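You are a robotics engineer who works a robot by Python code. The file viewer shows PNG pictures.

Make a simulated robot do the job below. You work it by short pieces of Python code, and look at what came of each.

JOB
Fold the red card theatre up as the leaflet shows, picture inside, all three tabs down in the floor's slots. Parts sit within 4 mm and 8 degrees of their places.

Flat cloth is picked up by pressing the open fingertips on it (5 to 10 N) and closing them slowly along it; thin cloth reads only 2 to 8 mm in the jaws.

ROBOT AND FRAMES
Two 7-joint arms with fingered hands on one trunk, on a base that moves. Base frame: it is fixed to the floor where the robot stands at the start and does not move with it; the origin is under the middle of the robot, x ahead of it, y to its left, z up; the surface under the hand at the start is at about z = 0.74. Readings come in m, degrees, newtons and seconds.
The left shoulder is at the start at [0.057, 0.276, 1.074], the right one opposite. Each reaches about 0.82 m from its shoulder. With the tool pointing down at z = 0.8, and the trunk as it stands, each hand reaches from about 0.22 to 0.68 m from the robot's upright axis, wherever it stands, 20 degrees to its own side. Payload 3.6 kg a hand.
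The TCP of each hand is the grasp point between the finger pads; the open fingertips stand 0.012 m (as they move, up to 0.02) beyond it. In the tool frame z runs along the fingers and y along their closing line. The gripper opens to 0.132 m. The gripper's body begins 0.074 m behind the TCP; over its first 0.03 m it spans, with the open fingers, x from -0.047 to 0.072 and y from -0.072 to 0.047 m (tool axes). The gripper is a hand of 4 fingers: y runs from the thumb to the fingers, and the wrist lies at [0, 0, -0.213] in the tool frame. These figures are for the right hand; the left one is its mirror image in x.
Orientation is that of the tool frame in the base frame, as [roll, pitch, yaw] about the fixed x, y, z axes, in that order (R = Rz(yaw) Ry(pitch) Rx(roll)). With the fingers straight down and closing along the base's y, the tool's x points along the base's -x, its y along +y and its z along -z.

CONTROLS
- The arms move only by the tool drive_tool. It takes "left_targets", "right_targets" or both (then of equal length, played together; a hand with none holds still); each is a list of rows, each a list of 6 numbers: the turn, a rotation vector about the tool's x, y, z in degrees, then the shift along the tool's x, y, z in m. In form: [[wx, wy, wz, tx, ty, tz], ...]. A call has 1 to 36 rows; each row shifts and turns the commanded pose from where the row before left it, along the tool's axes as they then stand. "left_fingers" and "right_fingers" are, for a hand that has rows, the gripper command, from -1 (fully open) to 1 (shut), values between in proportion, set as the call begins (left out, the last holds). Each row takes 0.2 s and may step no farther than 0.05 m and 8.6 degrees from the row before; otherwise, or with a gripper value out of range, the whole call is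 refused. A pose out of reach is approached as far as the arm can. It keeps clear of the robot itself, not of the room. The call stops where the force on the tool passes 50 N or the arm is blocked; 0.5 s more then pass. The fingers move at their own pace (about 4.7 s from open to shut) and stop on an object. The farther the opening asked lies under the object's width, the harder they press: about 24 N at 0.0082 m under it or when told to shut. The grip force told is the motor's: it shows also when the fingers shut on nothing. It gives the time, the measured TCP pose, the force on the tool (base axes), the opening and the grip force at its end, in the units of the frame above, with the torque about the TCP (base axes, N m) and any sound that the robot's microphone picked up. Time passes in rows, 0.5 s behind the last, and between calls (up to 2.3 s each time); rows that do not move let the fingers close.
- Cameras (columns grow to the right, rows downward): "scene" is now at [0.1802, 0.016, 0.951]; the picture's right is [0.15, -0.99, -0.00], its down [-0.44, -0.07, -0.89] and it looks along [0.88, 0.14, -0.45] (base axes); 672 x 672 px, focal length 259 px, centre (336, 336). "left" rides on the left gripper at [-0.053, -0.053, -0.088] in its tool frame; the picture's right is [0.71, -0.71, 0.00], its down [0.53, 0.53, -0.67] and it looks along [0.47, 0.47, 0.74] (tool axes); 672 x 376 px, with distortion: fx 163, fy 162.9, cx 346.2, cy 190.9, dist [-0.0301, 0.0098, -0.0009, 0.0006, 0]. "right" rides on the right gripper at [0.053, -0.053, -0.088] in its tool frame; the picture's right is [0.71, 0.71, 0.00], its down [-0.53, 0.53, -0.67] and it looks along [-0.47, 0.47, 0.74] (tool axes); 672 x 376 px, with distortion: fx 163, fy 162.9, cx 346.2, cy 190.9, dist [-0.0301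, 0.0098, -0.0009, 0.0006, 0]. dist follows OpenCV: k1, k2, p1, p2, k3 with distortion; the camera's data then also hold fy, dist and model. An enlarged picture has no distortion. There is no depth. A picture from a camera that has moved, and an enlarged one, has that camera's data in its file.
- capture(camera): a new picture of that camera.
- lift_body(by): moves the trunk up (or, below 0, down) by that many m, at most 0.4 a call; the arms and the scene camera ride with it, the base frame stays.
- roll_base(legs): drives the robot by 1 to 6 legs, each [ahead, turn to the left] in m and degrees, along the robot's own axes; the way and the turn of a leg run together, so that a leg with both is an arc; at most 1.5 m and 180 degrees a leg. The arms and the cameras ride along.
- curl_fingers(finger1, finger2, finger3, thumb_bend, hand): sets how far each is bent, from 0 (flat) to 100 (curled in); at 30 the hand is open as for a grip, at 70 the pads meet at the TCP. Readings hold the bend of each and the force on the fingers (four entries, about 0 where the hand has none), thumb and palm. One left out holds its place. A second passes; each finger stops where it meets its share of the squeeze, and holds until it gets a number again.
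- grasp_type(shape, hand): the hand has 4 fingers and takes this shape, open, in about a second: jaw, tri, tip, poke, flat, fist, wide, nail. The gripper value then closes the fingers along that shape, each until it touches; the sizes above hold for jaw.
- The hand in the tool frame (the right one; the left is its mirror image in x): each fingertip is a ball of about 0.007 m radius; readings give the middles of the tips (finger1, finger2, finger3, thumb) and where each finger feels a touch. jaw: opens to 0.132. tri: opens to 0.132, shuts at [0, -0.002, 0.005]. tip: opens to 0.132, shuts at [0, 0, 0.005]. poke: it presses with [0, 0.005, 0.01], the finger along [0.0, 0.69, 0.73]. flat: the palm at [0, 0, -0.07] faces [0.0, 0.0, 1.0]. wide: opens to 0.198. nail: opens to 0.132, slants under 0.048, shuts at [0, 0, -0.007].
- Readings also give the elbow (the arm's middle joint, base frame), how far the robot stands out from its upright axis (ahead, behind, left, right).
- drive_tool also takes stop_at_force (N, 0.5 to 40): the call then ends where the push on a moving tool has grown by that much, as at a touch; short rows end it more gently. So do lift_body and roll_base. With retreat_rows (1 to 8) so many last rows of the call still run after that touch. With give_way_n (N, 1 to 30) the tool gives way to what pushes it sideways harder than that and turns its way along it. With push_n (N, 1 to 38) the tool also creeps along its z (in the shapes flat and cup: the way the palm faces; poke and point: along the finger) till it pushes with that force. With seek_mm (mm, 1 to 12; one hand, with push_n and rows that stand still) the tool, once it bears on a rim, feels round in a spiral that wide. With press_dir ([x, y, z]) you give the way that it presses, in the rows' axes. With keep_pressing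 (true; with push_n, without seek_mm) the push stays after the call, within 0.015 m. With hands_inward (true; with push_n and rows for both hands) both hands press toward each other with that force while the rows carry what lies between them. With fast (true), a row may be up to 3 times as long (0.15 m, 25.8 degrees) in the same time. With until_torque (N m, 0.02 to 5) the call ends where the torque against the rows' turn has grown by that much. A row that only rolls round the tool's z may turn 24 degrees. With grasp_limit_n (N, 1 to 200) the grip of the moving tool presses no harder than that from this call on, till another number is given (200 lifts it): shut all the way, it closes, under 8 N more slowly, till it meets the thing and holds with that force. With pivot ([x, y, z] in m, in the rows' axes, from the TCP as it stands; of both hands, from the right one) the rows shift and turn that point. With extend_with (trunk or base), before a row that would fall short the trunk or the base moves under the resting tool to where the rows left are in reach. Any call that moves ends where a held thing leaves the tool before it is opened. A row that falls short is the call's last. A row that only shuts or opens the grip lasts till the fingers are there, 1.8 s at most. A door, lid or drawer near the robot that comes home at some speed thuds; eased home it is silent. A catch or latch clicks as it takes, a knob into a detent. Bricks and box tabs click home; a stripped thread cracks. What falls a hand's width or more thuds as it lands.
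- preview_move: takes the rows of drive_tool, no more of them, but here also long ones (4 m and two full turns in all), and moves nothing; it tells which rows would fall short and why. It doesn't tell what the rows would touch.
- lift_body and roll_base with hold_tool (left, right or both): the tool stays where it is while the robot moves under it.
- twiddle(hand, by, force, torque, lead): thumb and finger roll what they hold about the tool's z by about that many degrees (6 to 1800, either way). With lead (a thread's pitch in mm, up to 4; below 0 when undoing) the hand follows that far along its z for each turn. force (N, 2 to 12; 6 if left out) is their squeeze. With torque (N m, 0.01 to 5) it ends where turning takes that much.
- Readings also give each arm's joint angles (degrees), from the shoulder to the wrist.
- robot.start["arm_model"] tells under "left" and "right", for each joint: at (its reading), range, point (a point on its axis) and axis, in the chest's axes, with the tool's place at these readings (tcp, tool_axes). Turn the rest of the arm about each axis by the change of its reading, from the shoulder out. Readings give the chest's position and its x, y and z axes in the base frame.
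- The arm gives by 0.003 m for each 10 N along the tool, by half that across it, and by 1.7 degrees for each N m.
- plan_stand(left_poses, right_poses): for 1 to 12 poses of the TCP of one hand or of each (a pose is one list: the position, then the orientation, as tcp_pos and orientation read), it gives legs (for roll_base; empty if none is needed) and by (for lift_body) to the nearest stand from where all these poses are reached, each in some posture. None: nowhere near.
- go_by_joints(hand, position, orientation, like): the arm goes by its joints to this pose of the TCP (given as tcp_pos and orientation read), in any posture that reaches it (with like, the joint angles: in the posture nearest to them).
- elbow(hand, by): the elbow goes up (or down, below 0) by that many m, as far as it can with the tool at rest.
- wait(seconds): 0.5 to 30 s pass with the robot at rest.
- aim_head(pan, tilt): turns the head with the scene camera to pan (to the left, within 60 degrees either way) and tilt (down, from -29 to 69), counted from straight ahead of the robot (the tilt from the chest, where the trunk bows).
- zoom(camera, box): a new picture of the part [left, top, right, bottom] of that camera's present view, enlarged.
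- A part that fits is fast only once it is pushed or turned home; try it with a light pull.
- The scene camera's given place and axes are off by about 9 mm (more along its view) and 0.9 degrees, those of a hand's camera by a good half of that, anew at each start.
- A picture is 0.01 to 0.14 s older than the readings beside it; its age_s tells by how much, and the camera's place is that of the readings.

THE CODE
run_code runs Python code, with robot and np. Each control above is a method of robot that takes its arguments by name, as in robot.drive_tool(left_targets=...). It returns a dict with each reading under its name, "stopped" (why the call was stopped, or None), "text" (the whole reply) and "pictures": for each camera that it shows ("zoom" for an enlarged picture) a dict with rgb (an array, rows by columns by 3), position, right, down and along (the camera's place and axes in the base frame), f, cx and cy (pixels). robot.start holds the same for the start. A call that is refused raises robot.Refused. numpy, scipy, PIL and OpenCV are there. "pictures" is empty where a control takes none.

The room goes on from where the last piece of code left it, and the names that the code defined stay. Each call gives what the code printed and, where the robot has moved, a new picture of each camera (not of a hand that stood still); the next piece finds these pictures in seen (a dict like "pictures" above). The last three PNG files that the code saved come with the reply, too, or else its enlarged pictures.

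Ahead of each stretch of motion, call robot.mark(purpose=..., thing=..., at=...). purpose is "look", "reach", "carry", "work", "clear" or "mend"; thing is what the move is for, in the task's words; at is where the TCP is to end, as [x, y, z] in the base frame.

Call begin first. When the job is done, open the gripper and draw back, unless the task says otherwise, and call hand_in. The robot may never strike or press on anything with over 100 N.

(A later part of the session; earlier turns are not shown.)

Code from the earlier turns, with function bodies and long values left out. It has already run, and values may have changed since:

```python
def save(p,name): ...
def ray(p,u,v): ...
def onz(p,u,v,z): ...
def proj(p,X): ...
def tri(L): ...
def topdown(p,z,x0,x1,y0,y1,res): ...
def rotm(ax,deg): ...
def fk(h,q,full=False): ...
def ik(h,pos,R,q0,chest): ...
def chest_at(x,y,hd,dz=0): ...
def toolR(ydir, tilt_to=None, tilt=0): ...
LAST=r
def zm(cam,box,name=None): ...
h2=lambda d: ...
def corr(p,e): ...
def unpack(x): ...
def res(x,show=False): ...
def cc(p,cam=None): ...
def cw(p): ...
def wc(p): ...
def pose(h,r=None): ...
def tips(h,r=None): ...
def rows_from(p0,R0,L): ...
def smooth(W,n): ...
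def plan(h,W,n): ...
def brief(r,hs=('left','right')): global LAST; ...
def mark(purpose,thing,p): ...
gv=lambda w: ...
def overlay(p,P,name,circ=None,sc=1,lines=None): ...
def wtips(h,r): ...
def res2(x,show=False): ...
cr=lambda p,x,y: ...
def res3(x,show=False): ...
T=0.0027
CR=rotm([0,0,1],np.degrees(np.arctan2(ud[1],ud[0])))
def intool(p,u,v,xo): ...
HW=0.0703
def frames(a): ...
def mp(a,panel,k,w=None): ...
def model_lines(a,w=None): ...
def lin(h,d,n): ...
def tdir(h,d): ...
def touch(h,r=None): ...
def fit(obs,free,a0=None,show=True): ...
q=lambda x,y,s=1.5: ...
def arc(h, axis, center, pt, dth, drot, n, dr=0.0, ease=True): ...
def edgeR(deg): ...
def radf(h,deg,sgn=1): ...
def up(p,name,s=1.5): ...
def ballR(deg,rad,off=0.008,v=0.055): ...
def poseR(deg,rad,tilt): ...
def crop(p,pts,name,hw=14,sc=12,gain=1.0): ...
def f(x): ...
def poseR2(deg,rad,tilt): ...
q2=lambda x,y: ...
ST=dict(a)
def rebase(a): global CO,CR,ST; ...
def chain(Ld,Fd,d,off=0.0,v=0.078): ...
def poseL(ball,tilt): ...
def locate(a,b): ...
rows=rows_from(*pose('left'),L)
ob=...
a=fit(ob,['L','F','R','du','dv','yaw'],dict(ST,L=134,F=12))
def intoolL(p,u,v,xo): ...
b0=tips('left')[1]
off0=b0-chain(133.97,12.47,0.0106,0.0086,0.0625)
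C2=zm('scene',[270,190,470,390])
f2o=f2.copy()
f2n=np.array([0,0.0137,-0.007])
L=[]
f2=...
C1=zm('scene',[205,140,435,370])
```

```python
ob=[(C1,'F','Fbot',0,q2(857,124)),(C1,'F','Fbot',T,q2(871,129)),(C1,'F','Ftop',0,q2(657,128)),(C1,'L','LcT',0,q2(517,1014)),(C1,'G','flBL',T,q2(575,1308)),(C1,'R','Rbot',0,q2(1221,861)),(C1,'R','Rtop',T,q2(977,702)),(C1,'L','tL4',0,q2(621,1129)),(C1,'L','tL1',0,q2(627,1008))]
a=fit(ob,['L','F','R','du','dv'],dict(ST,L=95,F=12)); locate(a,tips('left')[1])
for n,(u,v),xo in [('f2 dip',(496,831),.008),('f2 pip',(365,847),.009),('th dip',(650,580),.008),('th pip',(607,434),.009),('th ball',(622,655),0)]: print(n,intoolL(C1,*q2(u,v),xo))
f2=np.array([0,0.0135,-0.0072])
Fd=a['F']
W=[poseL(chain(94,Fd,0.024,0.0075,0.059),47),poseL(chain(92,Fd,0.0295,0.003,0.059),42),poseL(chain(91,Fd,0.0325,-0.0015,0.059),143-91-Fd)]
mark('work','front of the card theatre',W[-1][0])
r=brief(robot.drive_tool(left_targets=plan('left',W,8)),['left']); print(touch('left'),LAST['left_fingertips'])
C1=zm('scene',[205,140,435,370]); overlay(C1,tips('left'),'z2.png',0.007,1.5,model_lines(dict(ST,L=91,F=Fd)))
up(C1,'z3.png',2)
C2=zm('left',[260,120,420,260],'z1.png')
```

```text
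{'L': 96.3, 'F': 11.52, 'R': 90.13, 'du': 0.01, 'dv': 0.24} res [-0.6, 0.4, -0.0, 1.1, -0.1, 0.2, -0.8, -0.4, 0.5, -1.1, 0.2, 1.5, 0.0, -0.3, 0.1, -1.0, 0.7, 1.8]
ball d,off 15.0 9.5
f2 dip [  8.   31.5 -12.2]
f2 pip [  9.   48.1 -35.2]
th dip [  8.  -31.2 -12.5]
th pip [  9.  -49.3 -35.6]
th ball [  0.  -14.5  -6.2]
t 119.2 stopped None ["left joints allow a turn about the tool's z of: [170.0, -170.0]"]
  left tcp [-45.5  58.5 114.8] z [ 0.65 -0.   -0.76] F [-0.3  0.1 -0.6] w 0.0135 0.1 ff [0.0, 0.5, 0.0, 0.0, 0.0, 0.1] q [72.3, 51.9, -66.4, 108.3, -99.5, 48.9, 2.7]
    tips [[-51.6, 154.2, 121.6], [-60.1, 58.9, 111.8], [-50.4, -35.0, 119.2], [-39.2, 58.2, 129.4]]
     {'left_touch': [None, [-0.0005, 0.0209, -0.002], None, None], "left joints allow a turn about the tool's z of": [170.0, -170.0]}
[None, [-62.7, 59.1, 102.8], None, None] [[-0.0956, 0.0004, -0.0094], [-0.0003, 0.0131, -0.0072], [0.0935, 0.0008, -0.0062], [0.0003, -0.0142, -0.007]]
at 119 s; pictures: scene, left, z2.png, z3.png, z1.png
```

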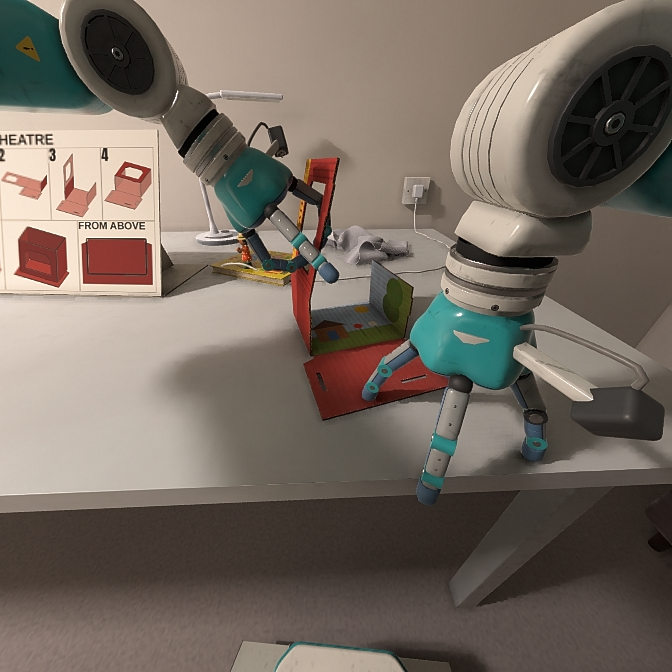

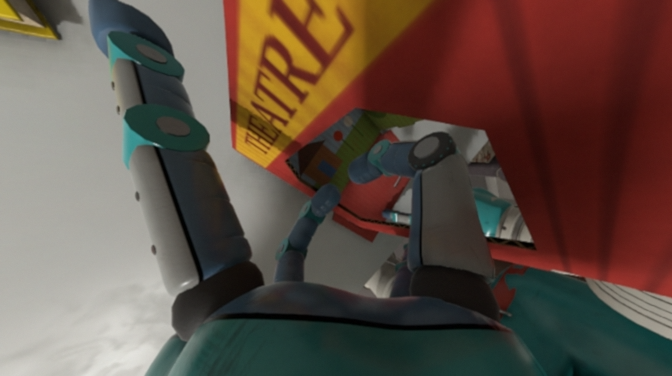

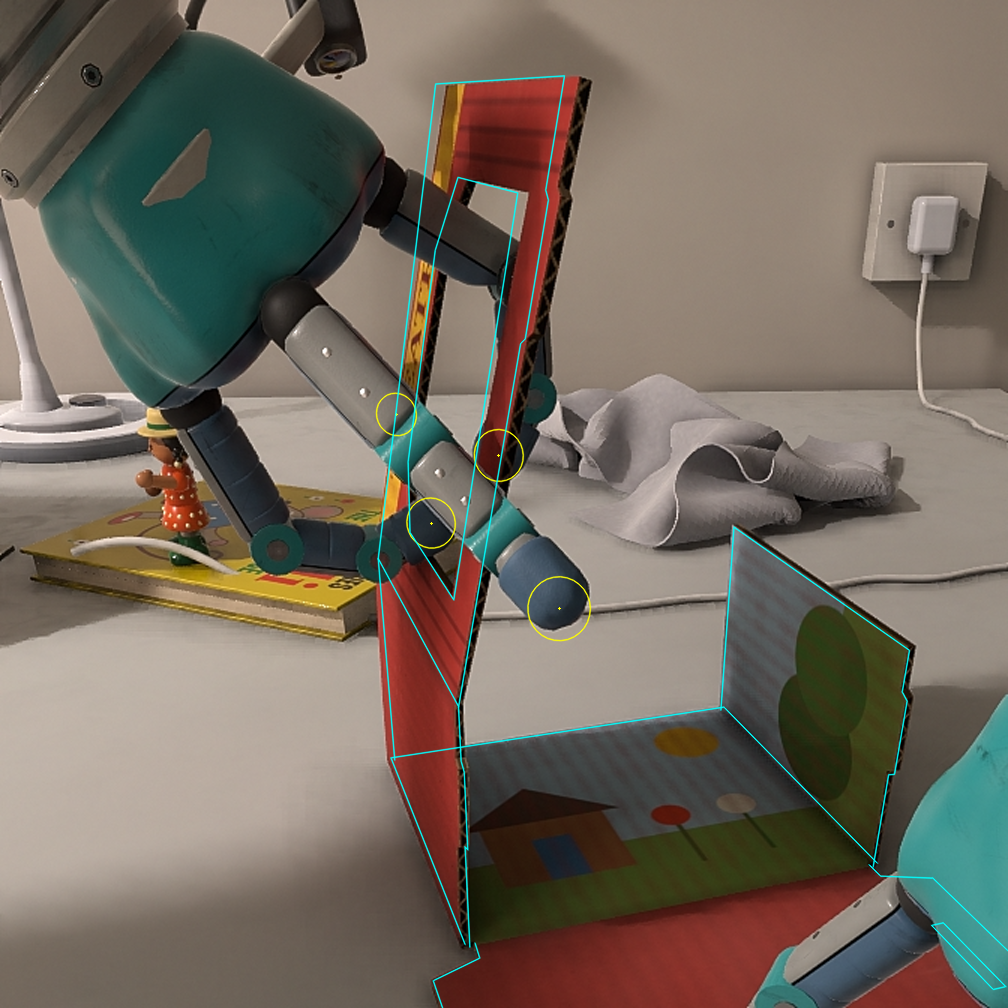

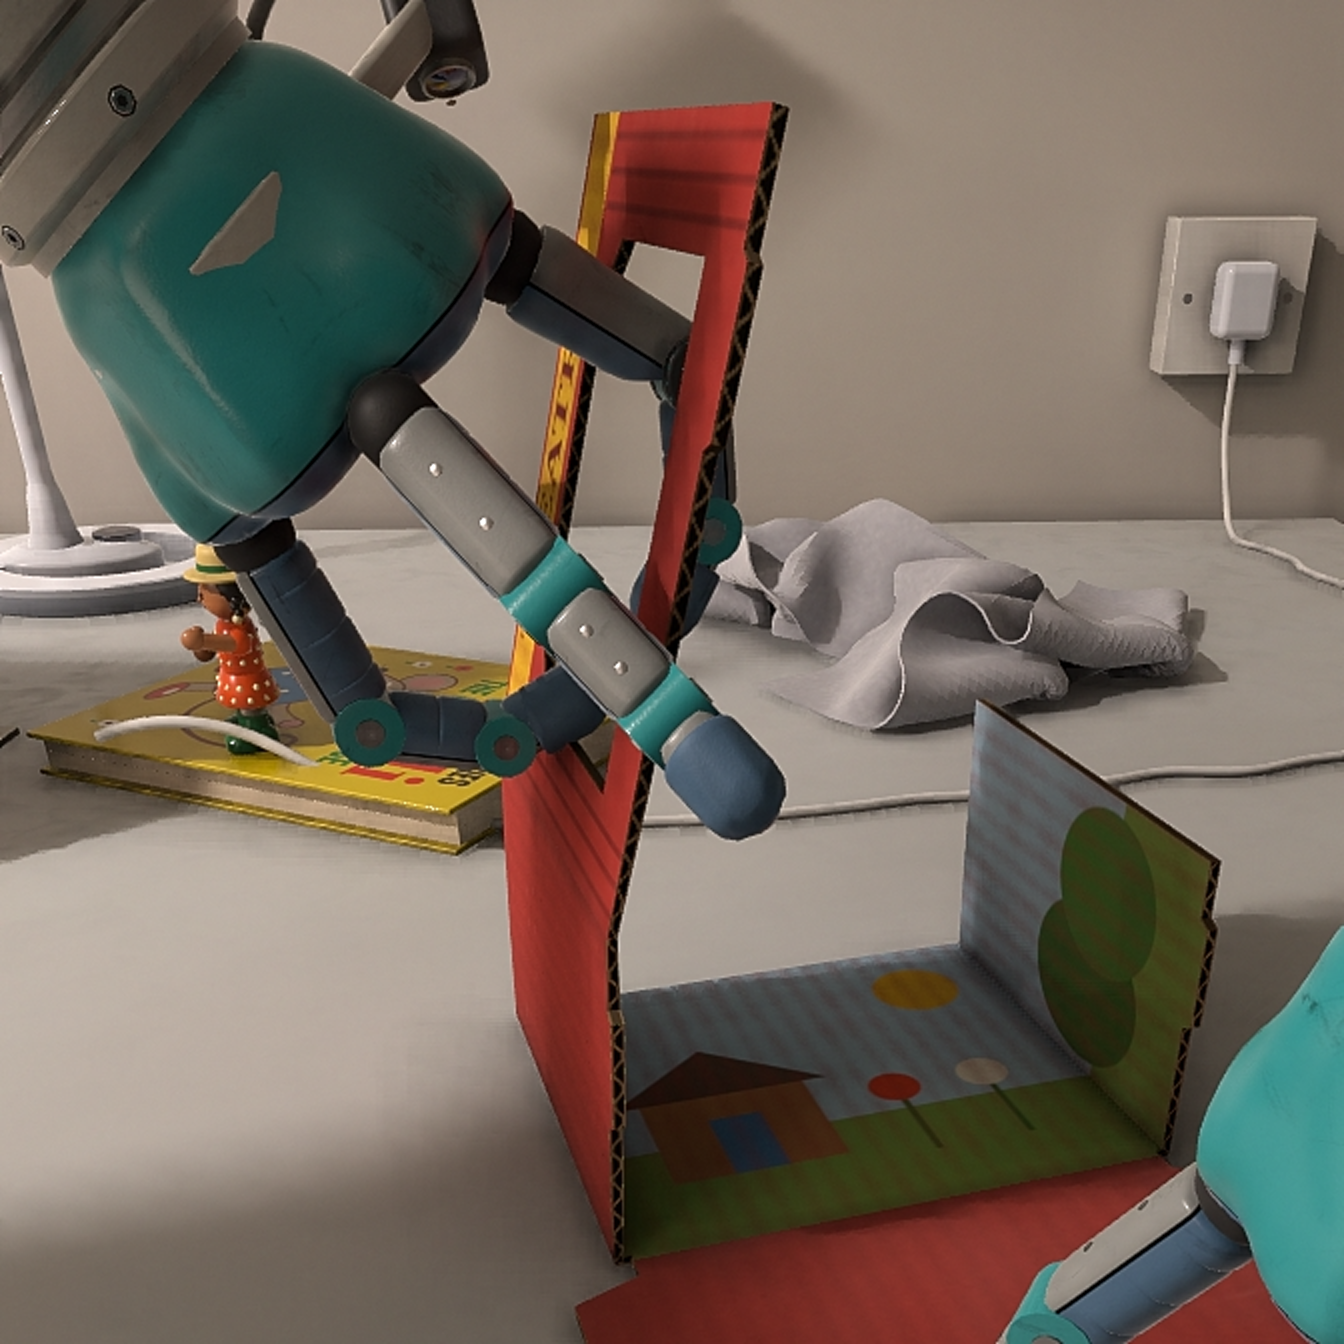

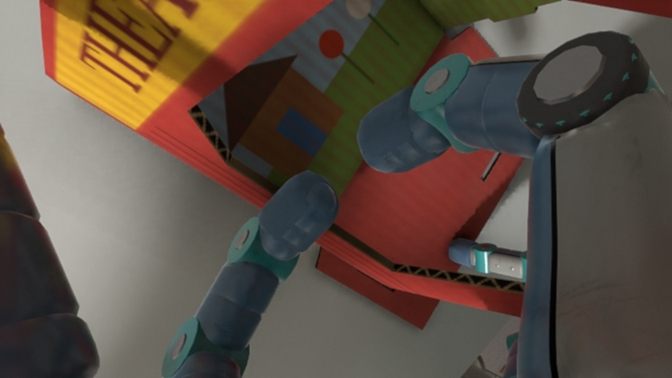

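```python
cl=np.array([0,0.0209,-0.002])
def poseC(c,tilt): R=toolR(180,180,tilt); return np.array(c)-R@cl,R
p0,R0=pose('left'); c0=p0+R0@cl
L=[]
for t in np.linspace(0,1,10)[1:]:
    R=rotm([0,1,0],9*t**2)@R0; L.append((c0+np.array([-0.0015,0,-0.010])*t-R@cl,R))
mark('work','front of the card theatre',L[-1][0])
r=brief(robot.drive_tool(left_targets=rows_from(p0,R0,L),stop_at_force=22),['left']); print(touch('left'),LAST['left_fingertips'])
C1=zm('scene',[205,140,435,370]); overlay(C1,tips('left'),'z2.png',0.007,1.5,model_lines(dict(ST,L=82,F=52)))
up(C1,'z3.png',2)
```

```text
t 121.5 stopped None ["left joints allow a turn about the tool's z of: [170.0, -170.0]"]
  left tcp [-46.5  59.5 105.7] z [ 0.52 -0.   -0.85] F [ 0.6 -0.7  8.3] w 0.014 0.1 ff [0.0, 7.4, 0.0, 0.0, 0.0, 0.1] q [77.5, 48.7, -69.9, 104.6, -97.0, 56.3, 3.6]
    tips [[-51.5, 155.2, 113.4], [-61.2, 59.5, 107.4], [-49.4, -30.7, 109.4], [-38.1, 59.2, 119.1]]
     {'left_touch': [None, [0.0006, 0.0128, -0.0034], None, None], "left joints allow a turn about the tool's z of": [170.0, -170.0]}
[None, [-59.2, 59.0, 101.9], None, None] [[-0.0956, 0.0004, -0.0094], [0.0001, 0.0117, -0.0091], [0.0902, 0.0004, -0.0044], [0.0003, -0.0142, -0.007]]
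at 121 s; pictures: scene, left, z2.png, z3.png
```

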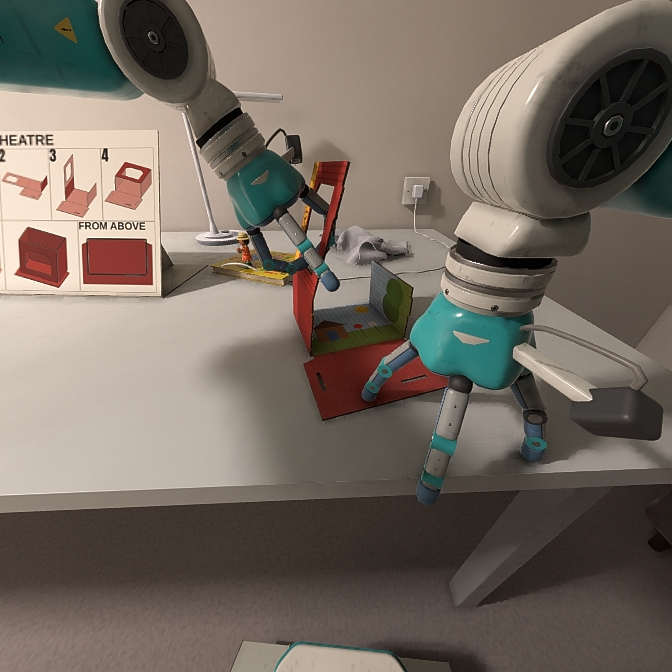

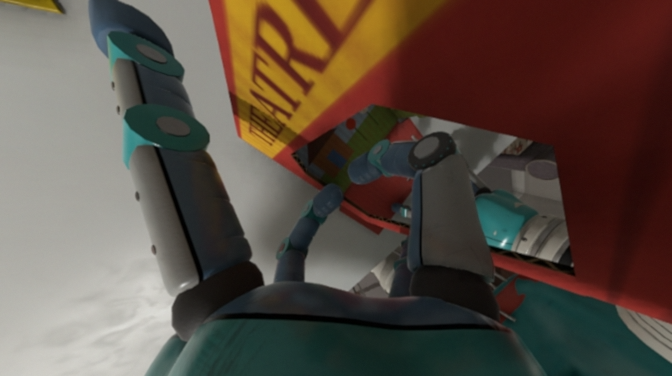

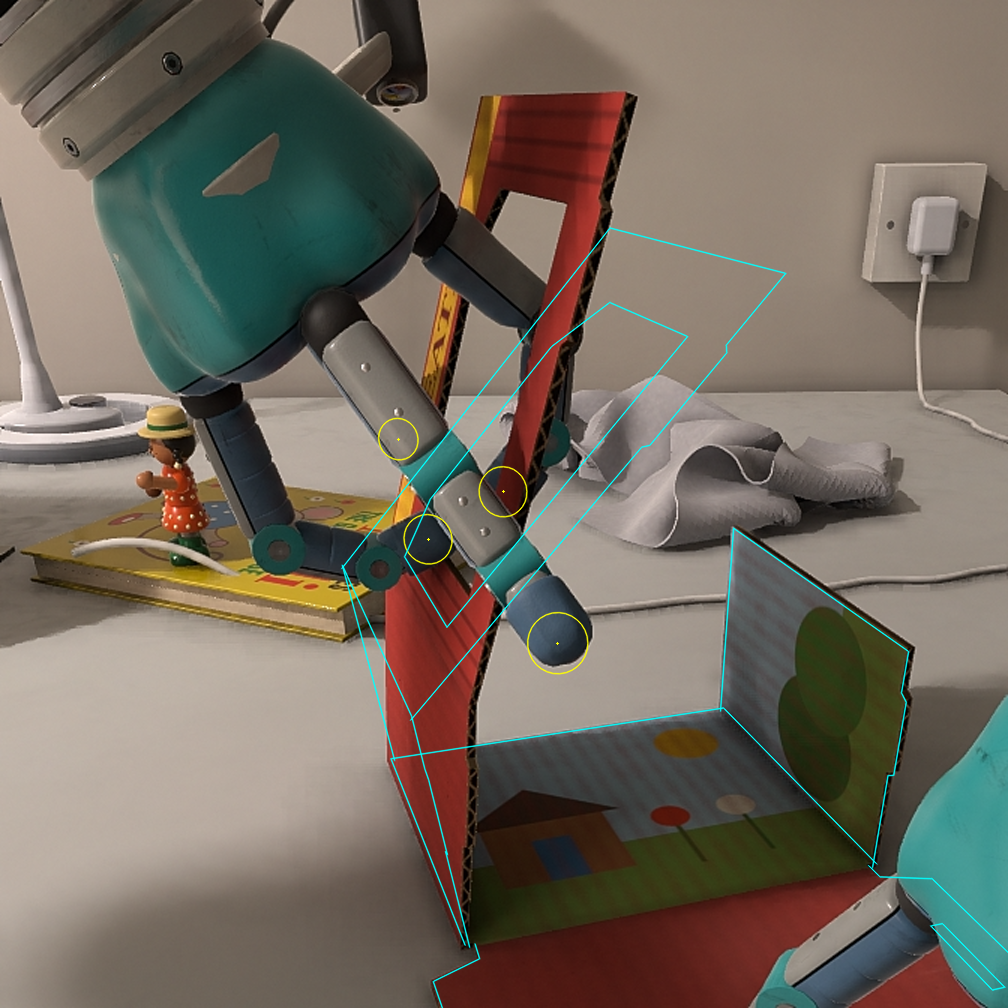

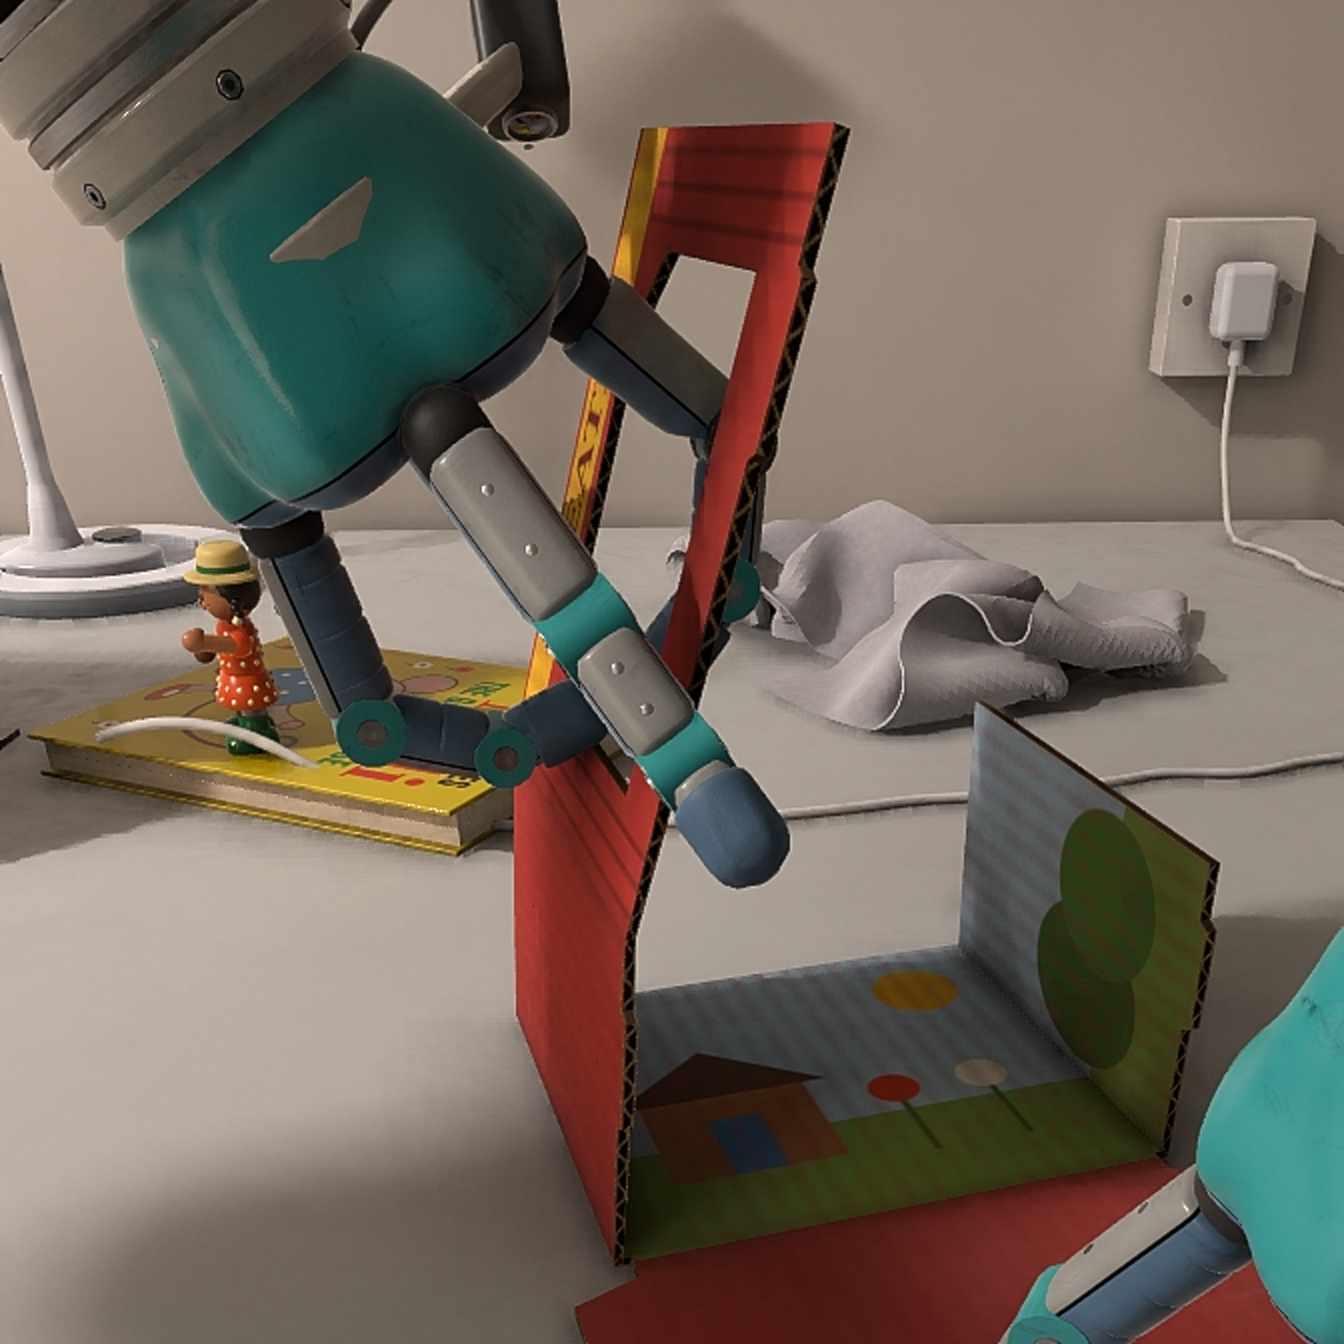

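```python
p0,R0=pose('left'); cl=np.array([0,0.0135,-0.003]); c0=p0+R0@cl
L=[]
for t in np.linspace(0,1,7)[1:]:
    R=rotm([0,1,0],4*t**1.5)@R0; L.append((c0+np.array([-0.001,0,-0.006])*t-R@cl,R))
r=brief(robot.drive_tool(left_targets=rows_from(p0,R0,L),stop_at_force=16),['left']); print(touch('left'),LAST['left_fingertips'])
C1=zm('scene',[205,140,435,370]); overlay(C1,tips('left'),'z2.png',0.007,1.5,model_lines(dict(ST,L=82,F=52)))
up(C1,'z3.png',2)
```

```text
t 123.2 stopped None ["left joints allow a turn about the tool's z of: [170.0, -170.0]"]
  left tcp [-46.8  58.8 103.4] z [ 0.46 -0.   -0.89] F [ 1.4 -0.2 14.1] w 0.0131 0.0 ff [0.0, 14.7, 0.1, 0.0, 0.1, 0.0] q [79.7, 46.9, -71.2, 102.9, -96.3, 60.1, 4.1]
    tips [[-51.1, 154.4, 111.8], [-60.1, 58.4, 106.3], [-49.6, -31.4, 107.0], [-37.5, 58.4, 116.2]]
     {'left_touch': [None, [0.0005, 0.0117, -0.0027], None, None], "left joints allow a turn about the tool's z of": [170.0, -170.0]}
[None, [-58.4, 58.3, 100.4], None, None] [[-0.0956, 0.0004, -0.0094], [0.0004, 0.0104, -0.0087], [0.0902, 0.0004, -0.0044], [0.0003, -0.0142, -0.007]]
at 123 s; pictures: scene, left, z2.png, z3.png
```

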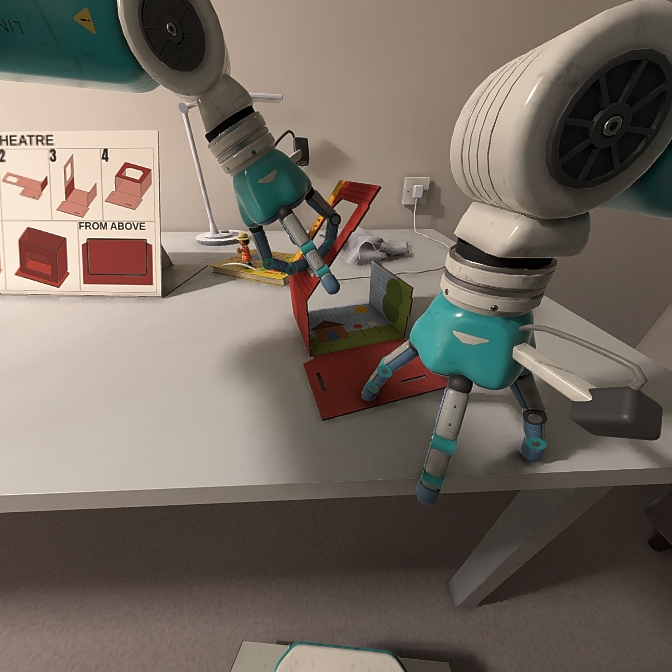

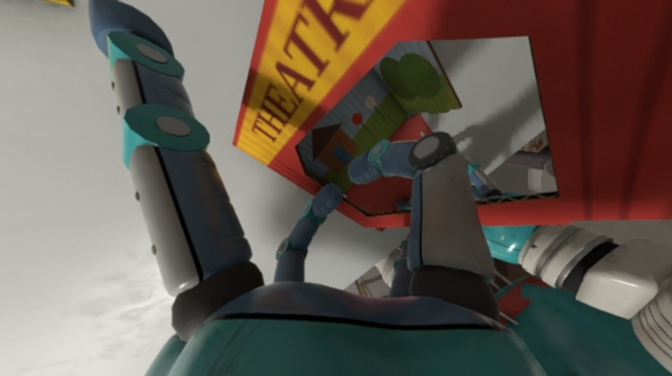

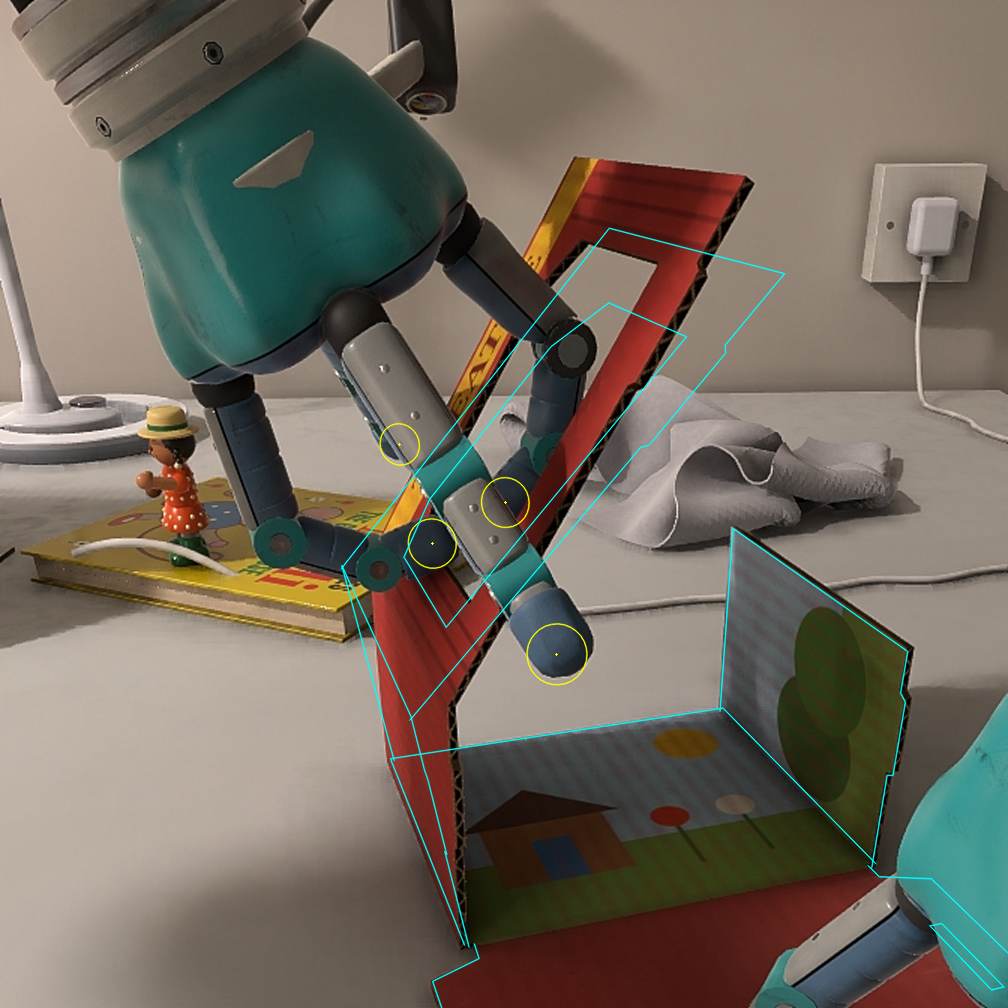

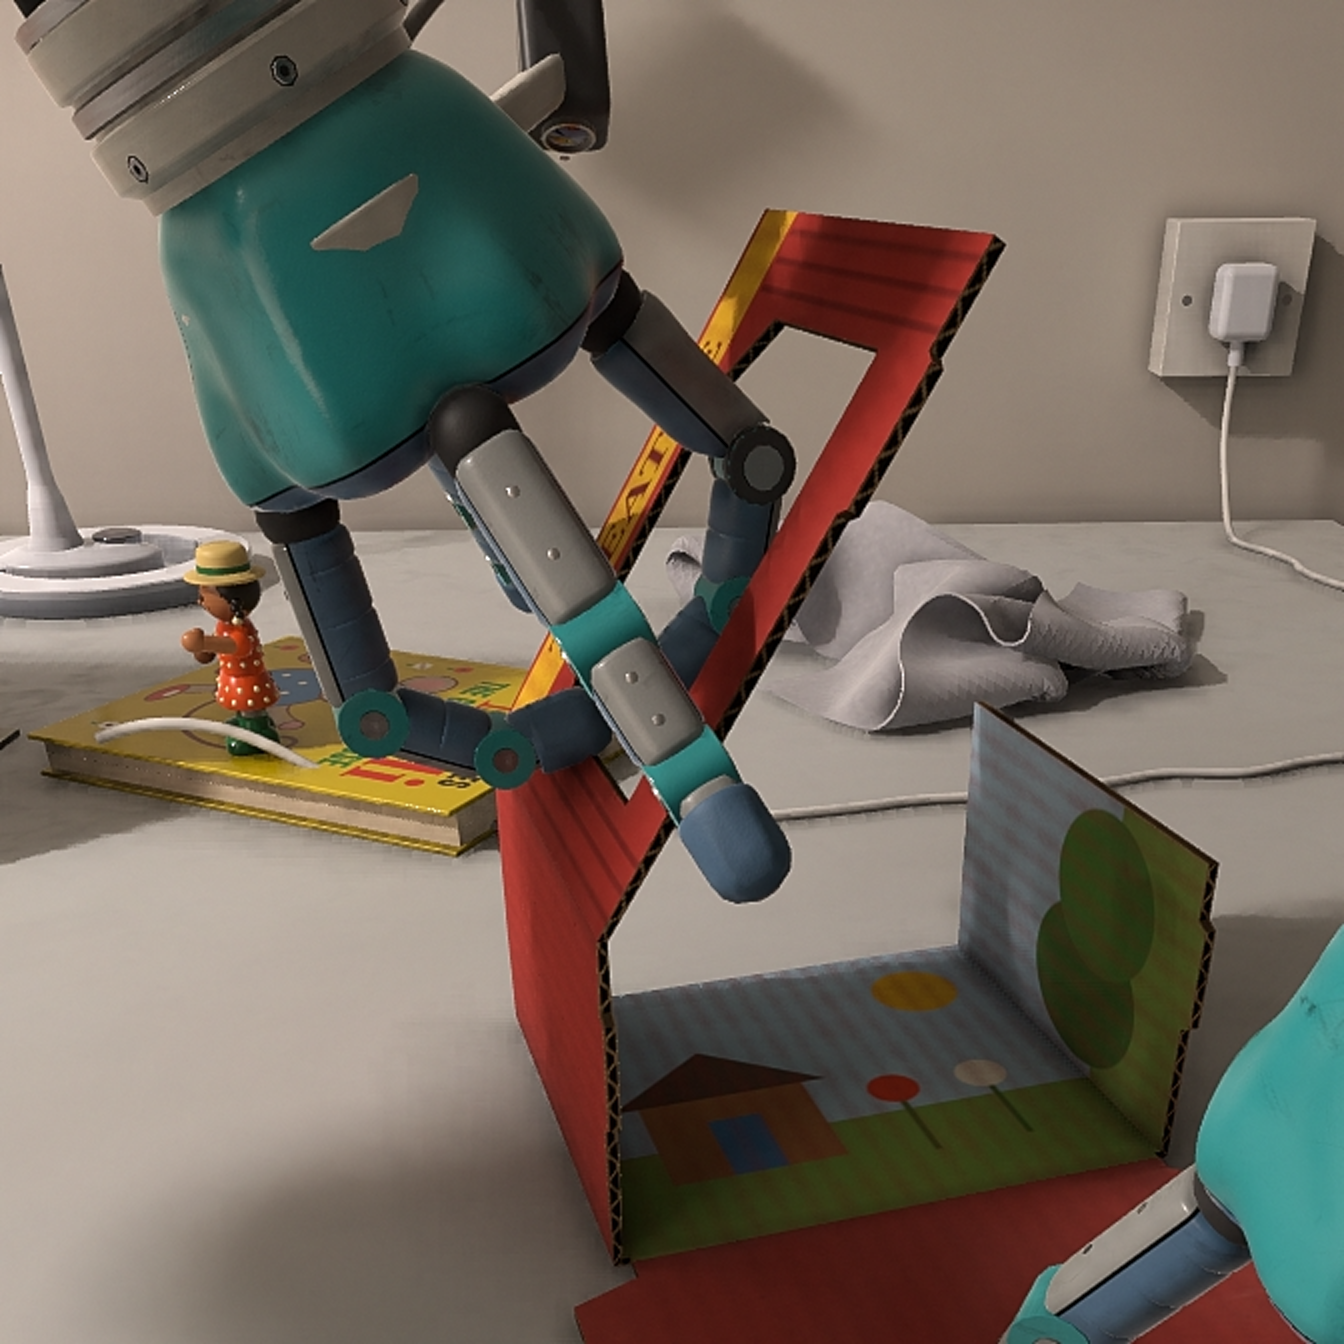

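```python
p0,R0=pose('left'); cl=np.array([0,0.0135,-0.002]); c0=p0+R0@cl
L=[]
for t in np.linspace(0,1,11)[1:]:
    R=rotm([0,1,0],12*t**0.8)@R0; L.append((c0+np.array([-0.014*t**1.3,0,-0.0105*t**1.3])-R@cl,R))
mark('work','front of the card theatre',L[-1][0])
r=brief(robot.drive_tool(left_targets=rows_from(p0,R0,L)),['left']); print(touch('left'),LAST['left_fingertips'])
C1=zm('scene',[215,160,445,390]); overlay(C1,tips('left'),'z2.png',0.007,1.5,model_lines(dict(ST,L=72,F=95)))
up(C1,'z3.png',2)
```

```text
t 126.0 stopped None ["left joints allow a turn about the tool's z of: [170.0, -170.0]"]
  left tcp [-60.2  58.1  83.5] z [ 0.27 -0.   -0.96] F [0.4 0.4 2.5] w 0.0141 0.1 ff [0.1, 3.1, 0.0, 0.0, 0.0, 0.0] q [83.4, 42.7, -75.1, 98.1, -93.9, 69.5, 4.2]
    tips [[-62.8, 153.7, 92.3], [-74.6, 58.5, 86.7], [-62.1, -32.1, 87.8], [-48.4, 57.8, 94.1]]
     {'left_touch': [None, [0.0004, 0.0161, -0.0008], None, None], "left joints allow a turn about the tool's z of": [170.0, -170.0]}
[None, [-75.9, 57.7, 80.0], None, None] [[-0.0956, 0.0004, -0.0094], [-0.0004, 0.013, -0.0069], [0.0902, 0.0004, -0.0044], [0.0003, -0.0142, -0.007]]
at 126 s; pictures: scene, left, z2.png, z3.png
```

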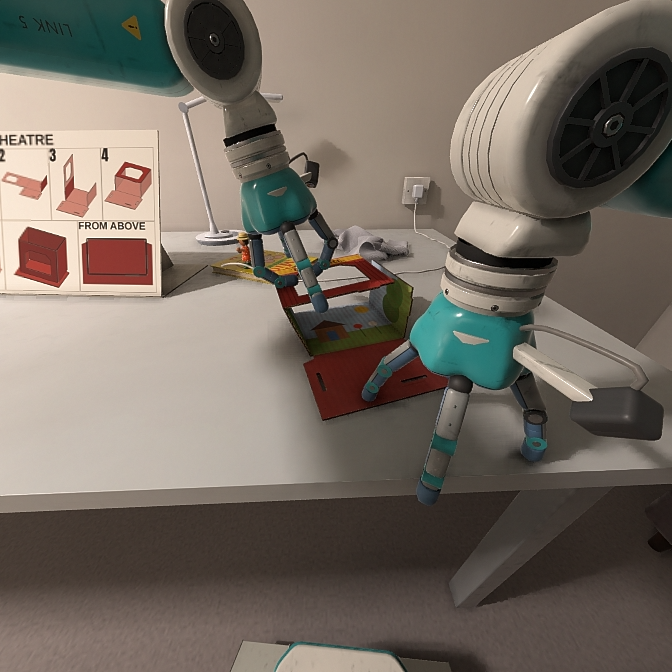

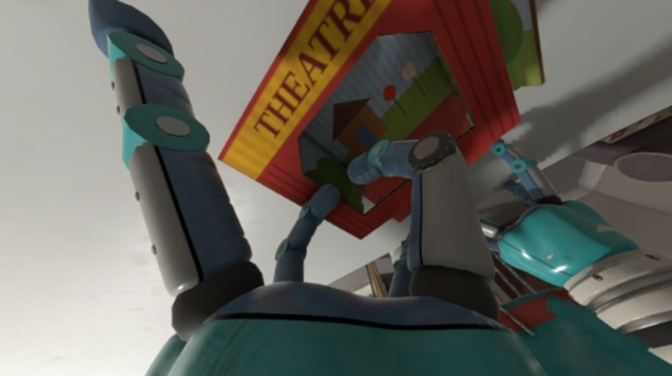

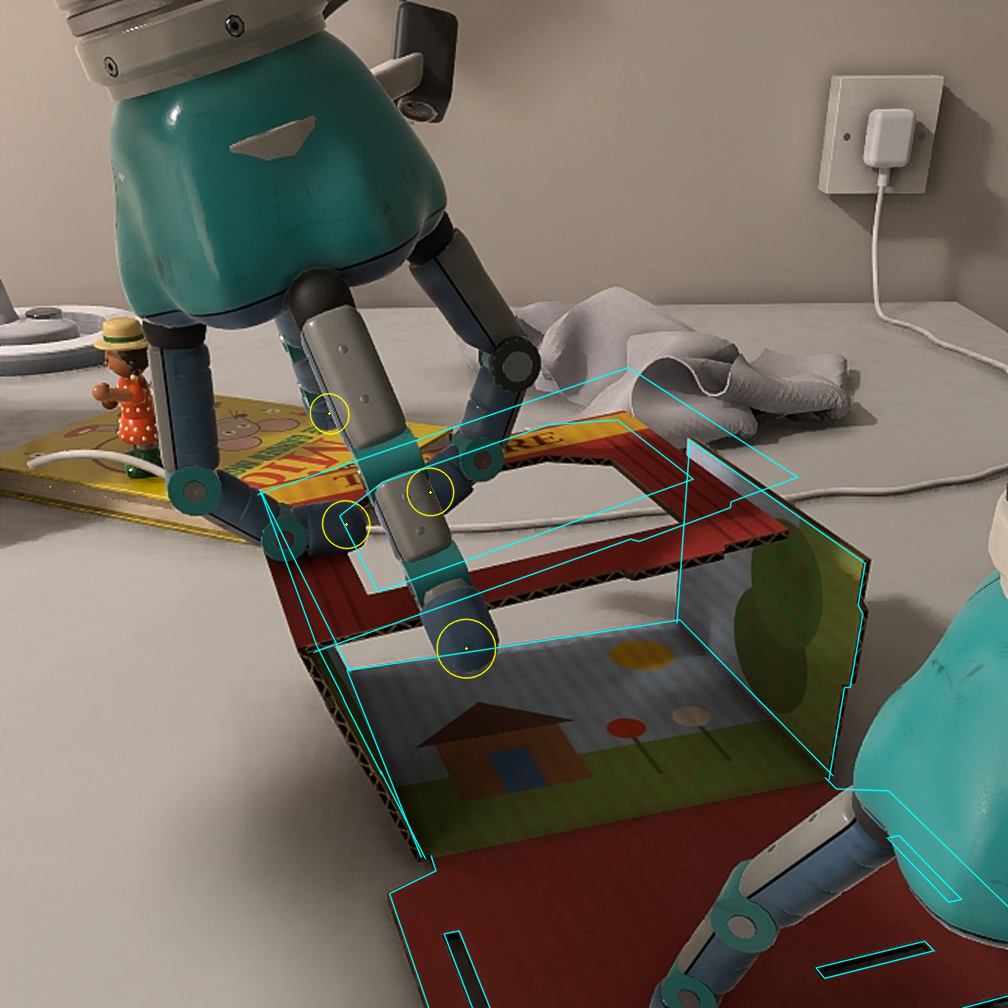

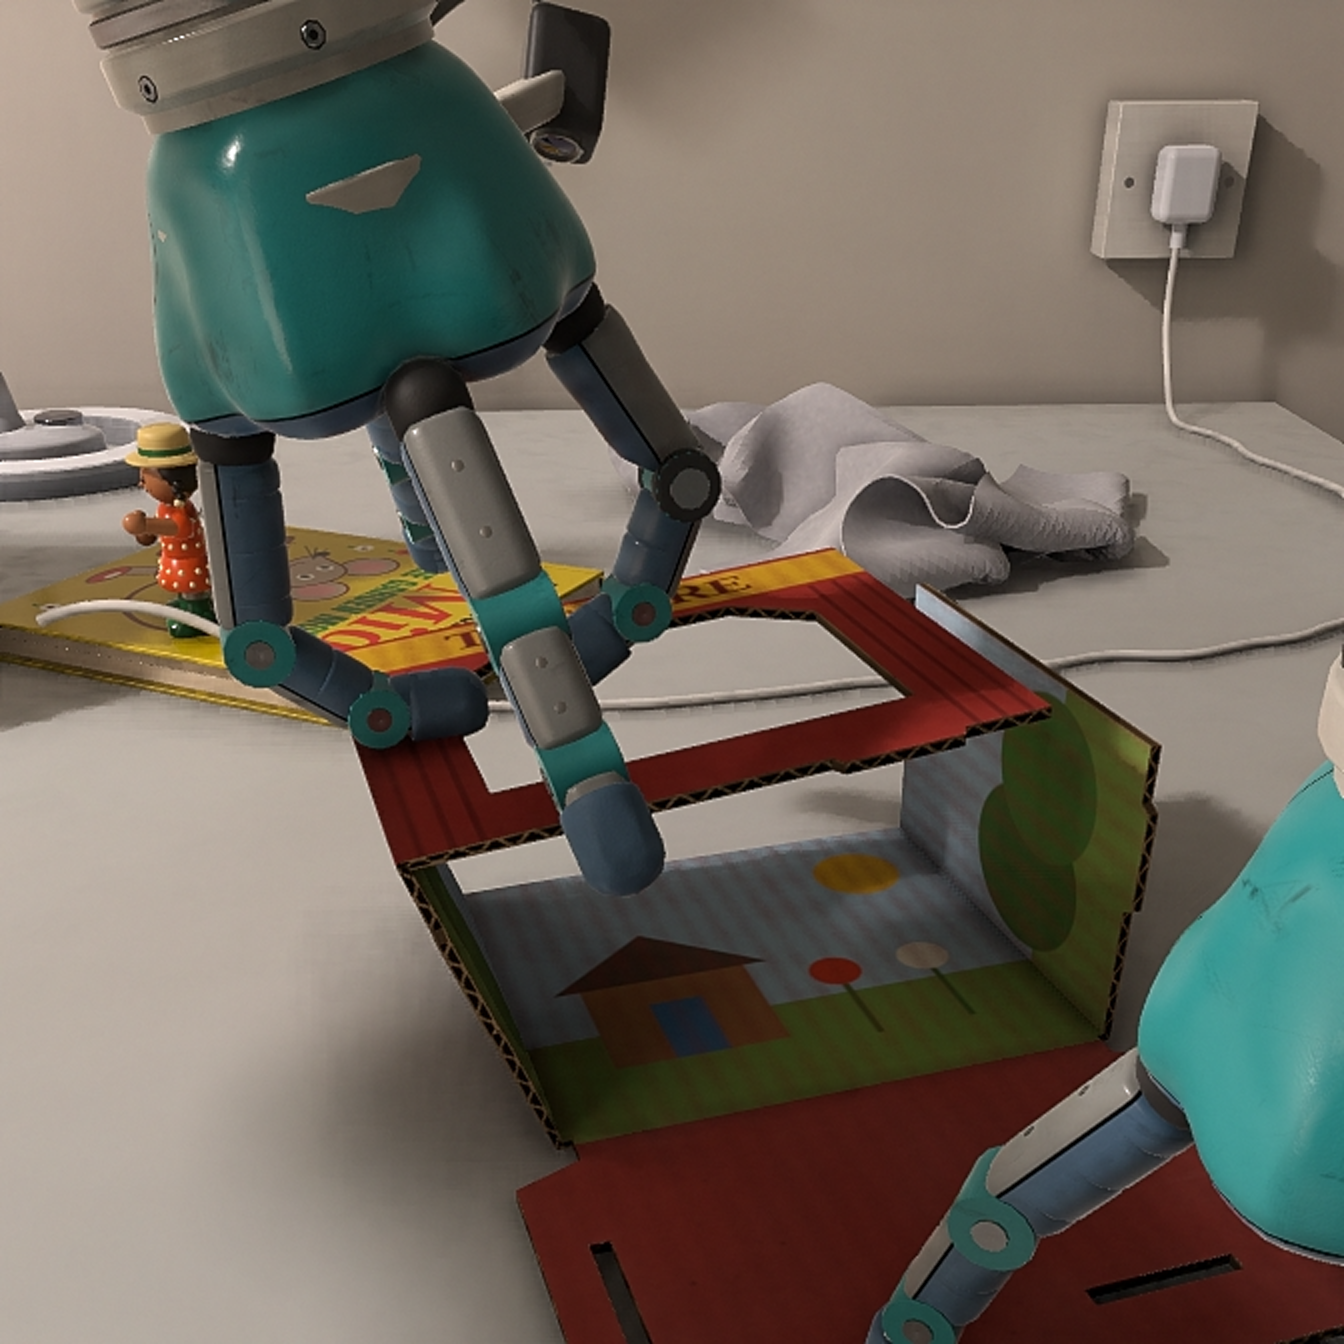

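```python
mark('work','front of the card theatre',pose('left')[0]+[0,0.05,-0.002])
p0,R0=pose('left')
r=brief(robot.drive_tool(left_targets=plan('left',[(p0+[0.001,0.02,-0.0005],R0),(p0+[-0.002,0.048,-0.002],R0)],9),stop_at_force=10),['left']); print(touch('left'),LAST['left_fingertips'])
C1=zm('scene',[215,160,445,390]); overlay(C1,tips('left'),'z2.png',0.007,1.5,model_lines(dict(ST,L=66,F=110)))
up(C1,'z3.png',2)
```

```text
t 128.9 stopped None ["left joints allow a turn about the tool's z of: [160.0, -180.0]"]
  left tcp [-61.4 101.1  77.8] z [ 0.27 -0.01 -0.96] F [-0.5 -6.9  1.1] w 0.0132 0.1 ff [0.0, 7.4, 0.4, 0.0, 1.0, 0.1] q [82.8, 41.5, -74.3, 87.8, -90.6, 69.9, -6.1]
    tips [[-63.3, 196.8, 85.8], [-76.7, 101.6, 79.5], [-64.7, 4.7, 87.0], [-50.8, 101.2, 88.1]]
     {'left_touch': [None, [-0.0035, 0.0114, 0.0002], [0.0928, -0.0004, -0.0034], [-0.0026, -0.0099, -0.0013]], "left joints allow a turn about the tool's z of": [160.0, -180.0]}
[None, [-72.3, 104.7, 74.6], [-62.8, 8.4, 82.2], [-52.1, 103.7, 81.7]] [[-0.0956, 0.0004, -0.0094], [-0.0003, 0.0143, -0.0057], [0.0965, 0.0001, -0.0085], [-0.0001, -0.0129, -0.0071]]
at 129 s; pictures: scene, left, z2.png, z3.png
```

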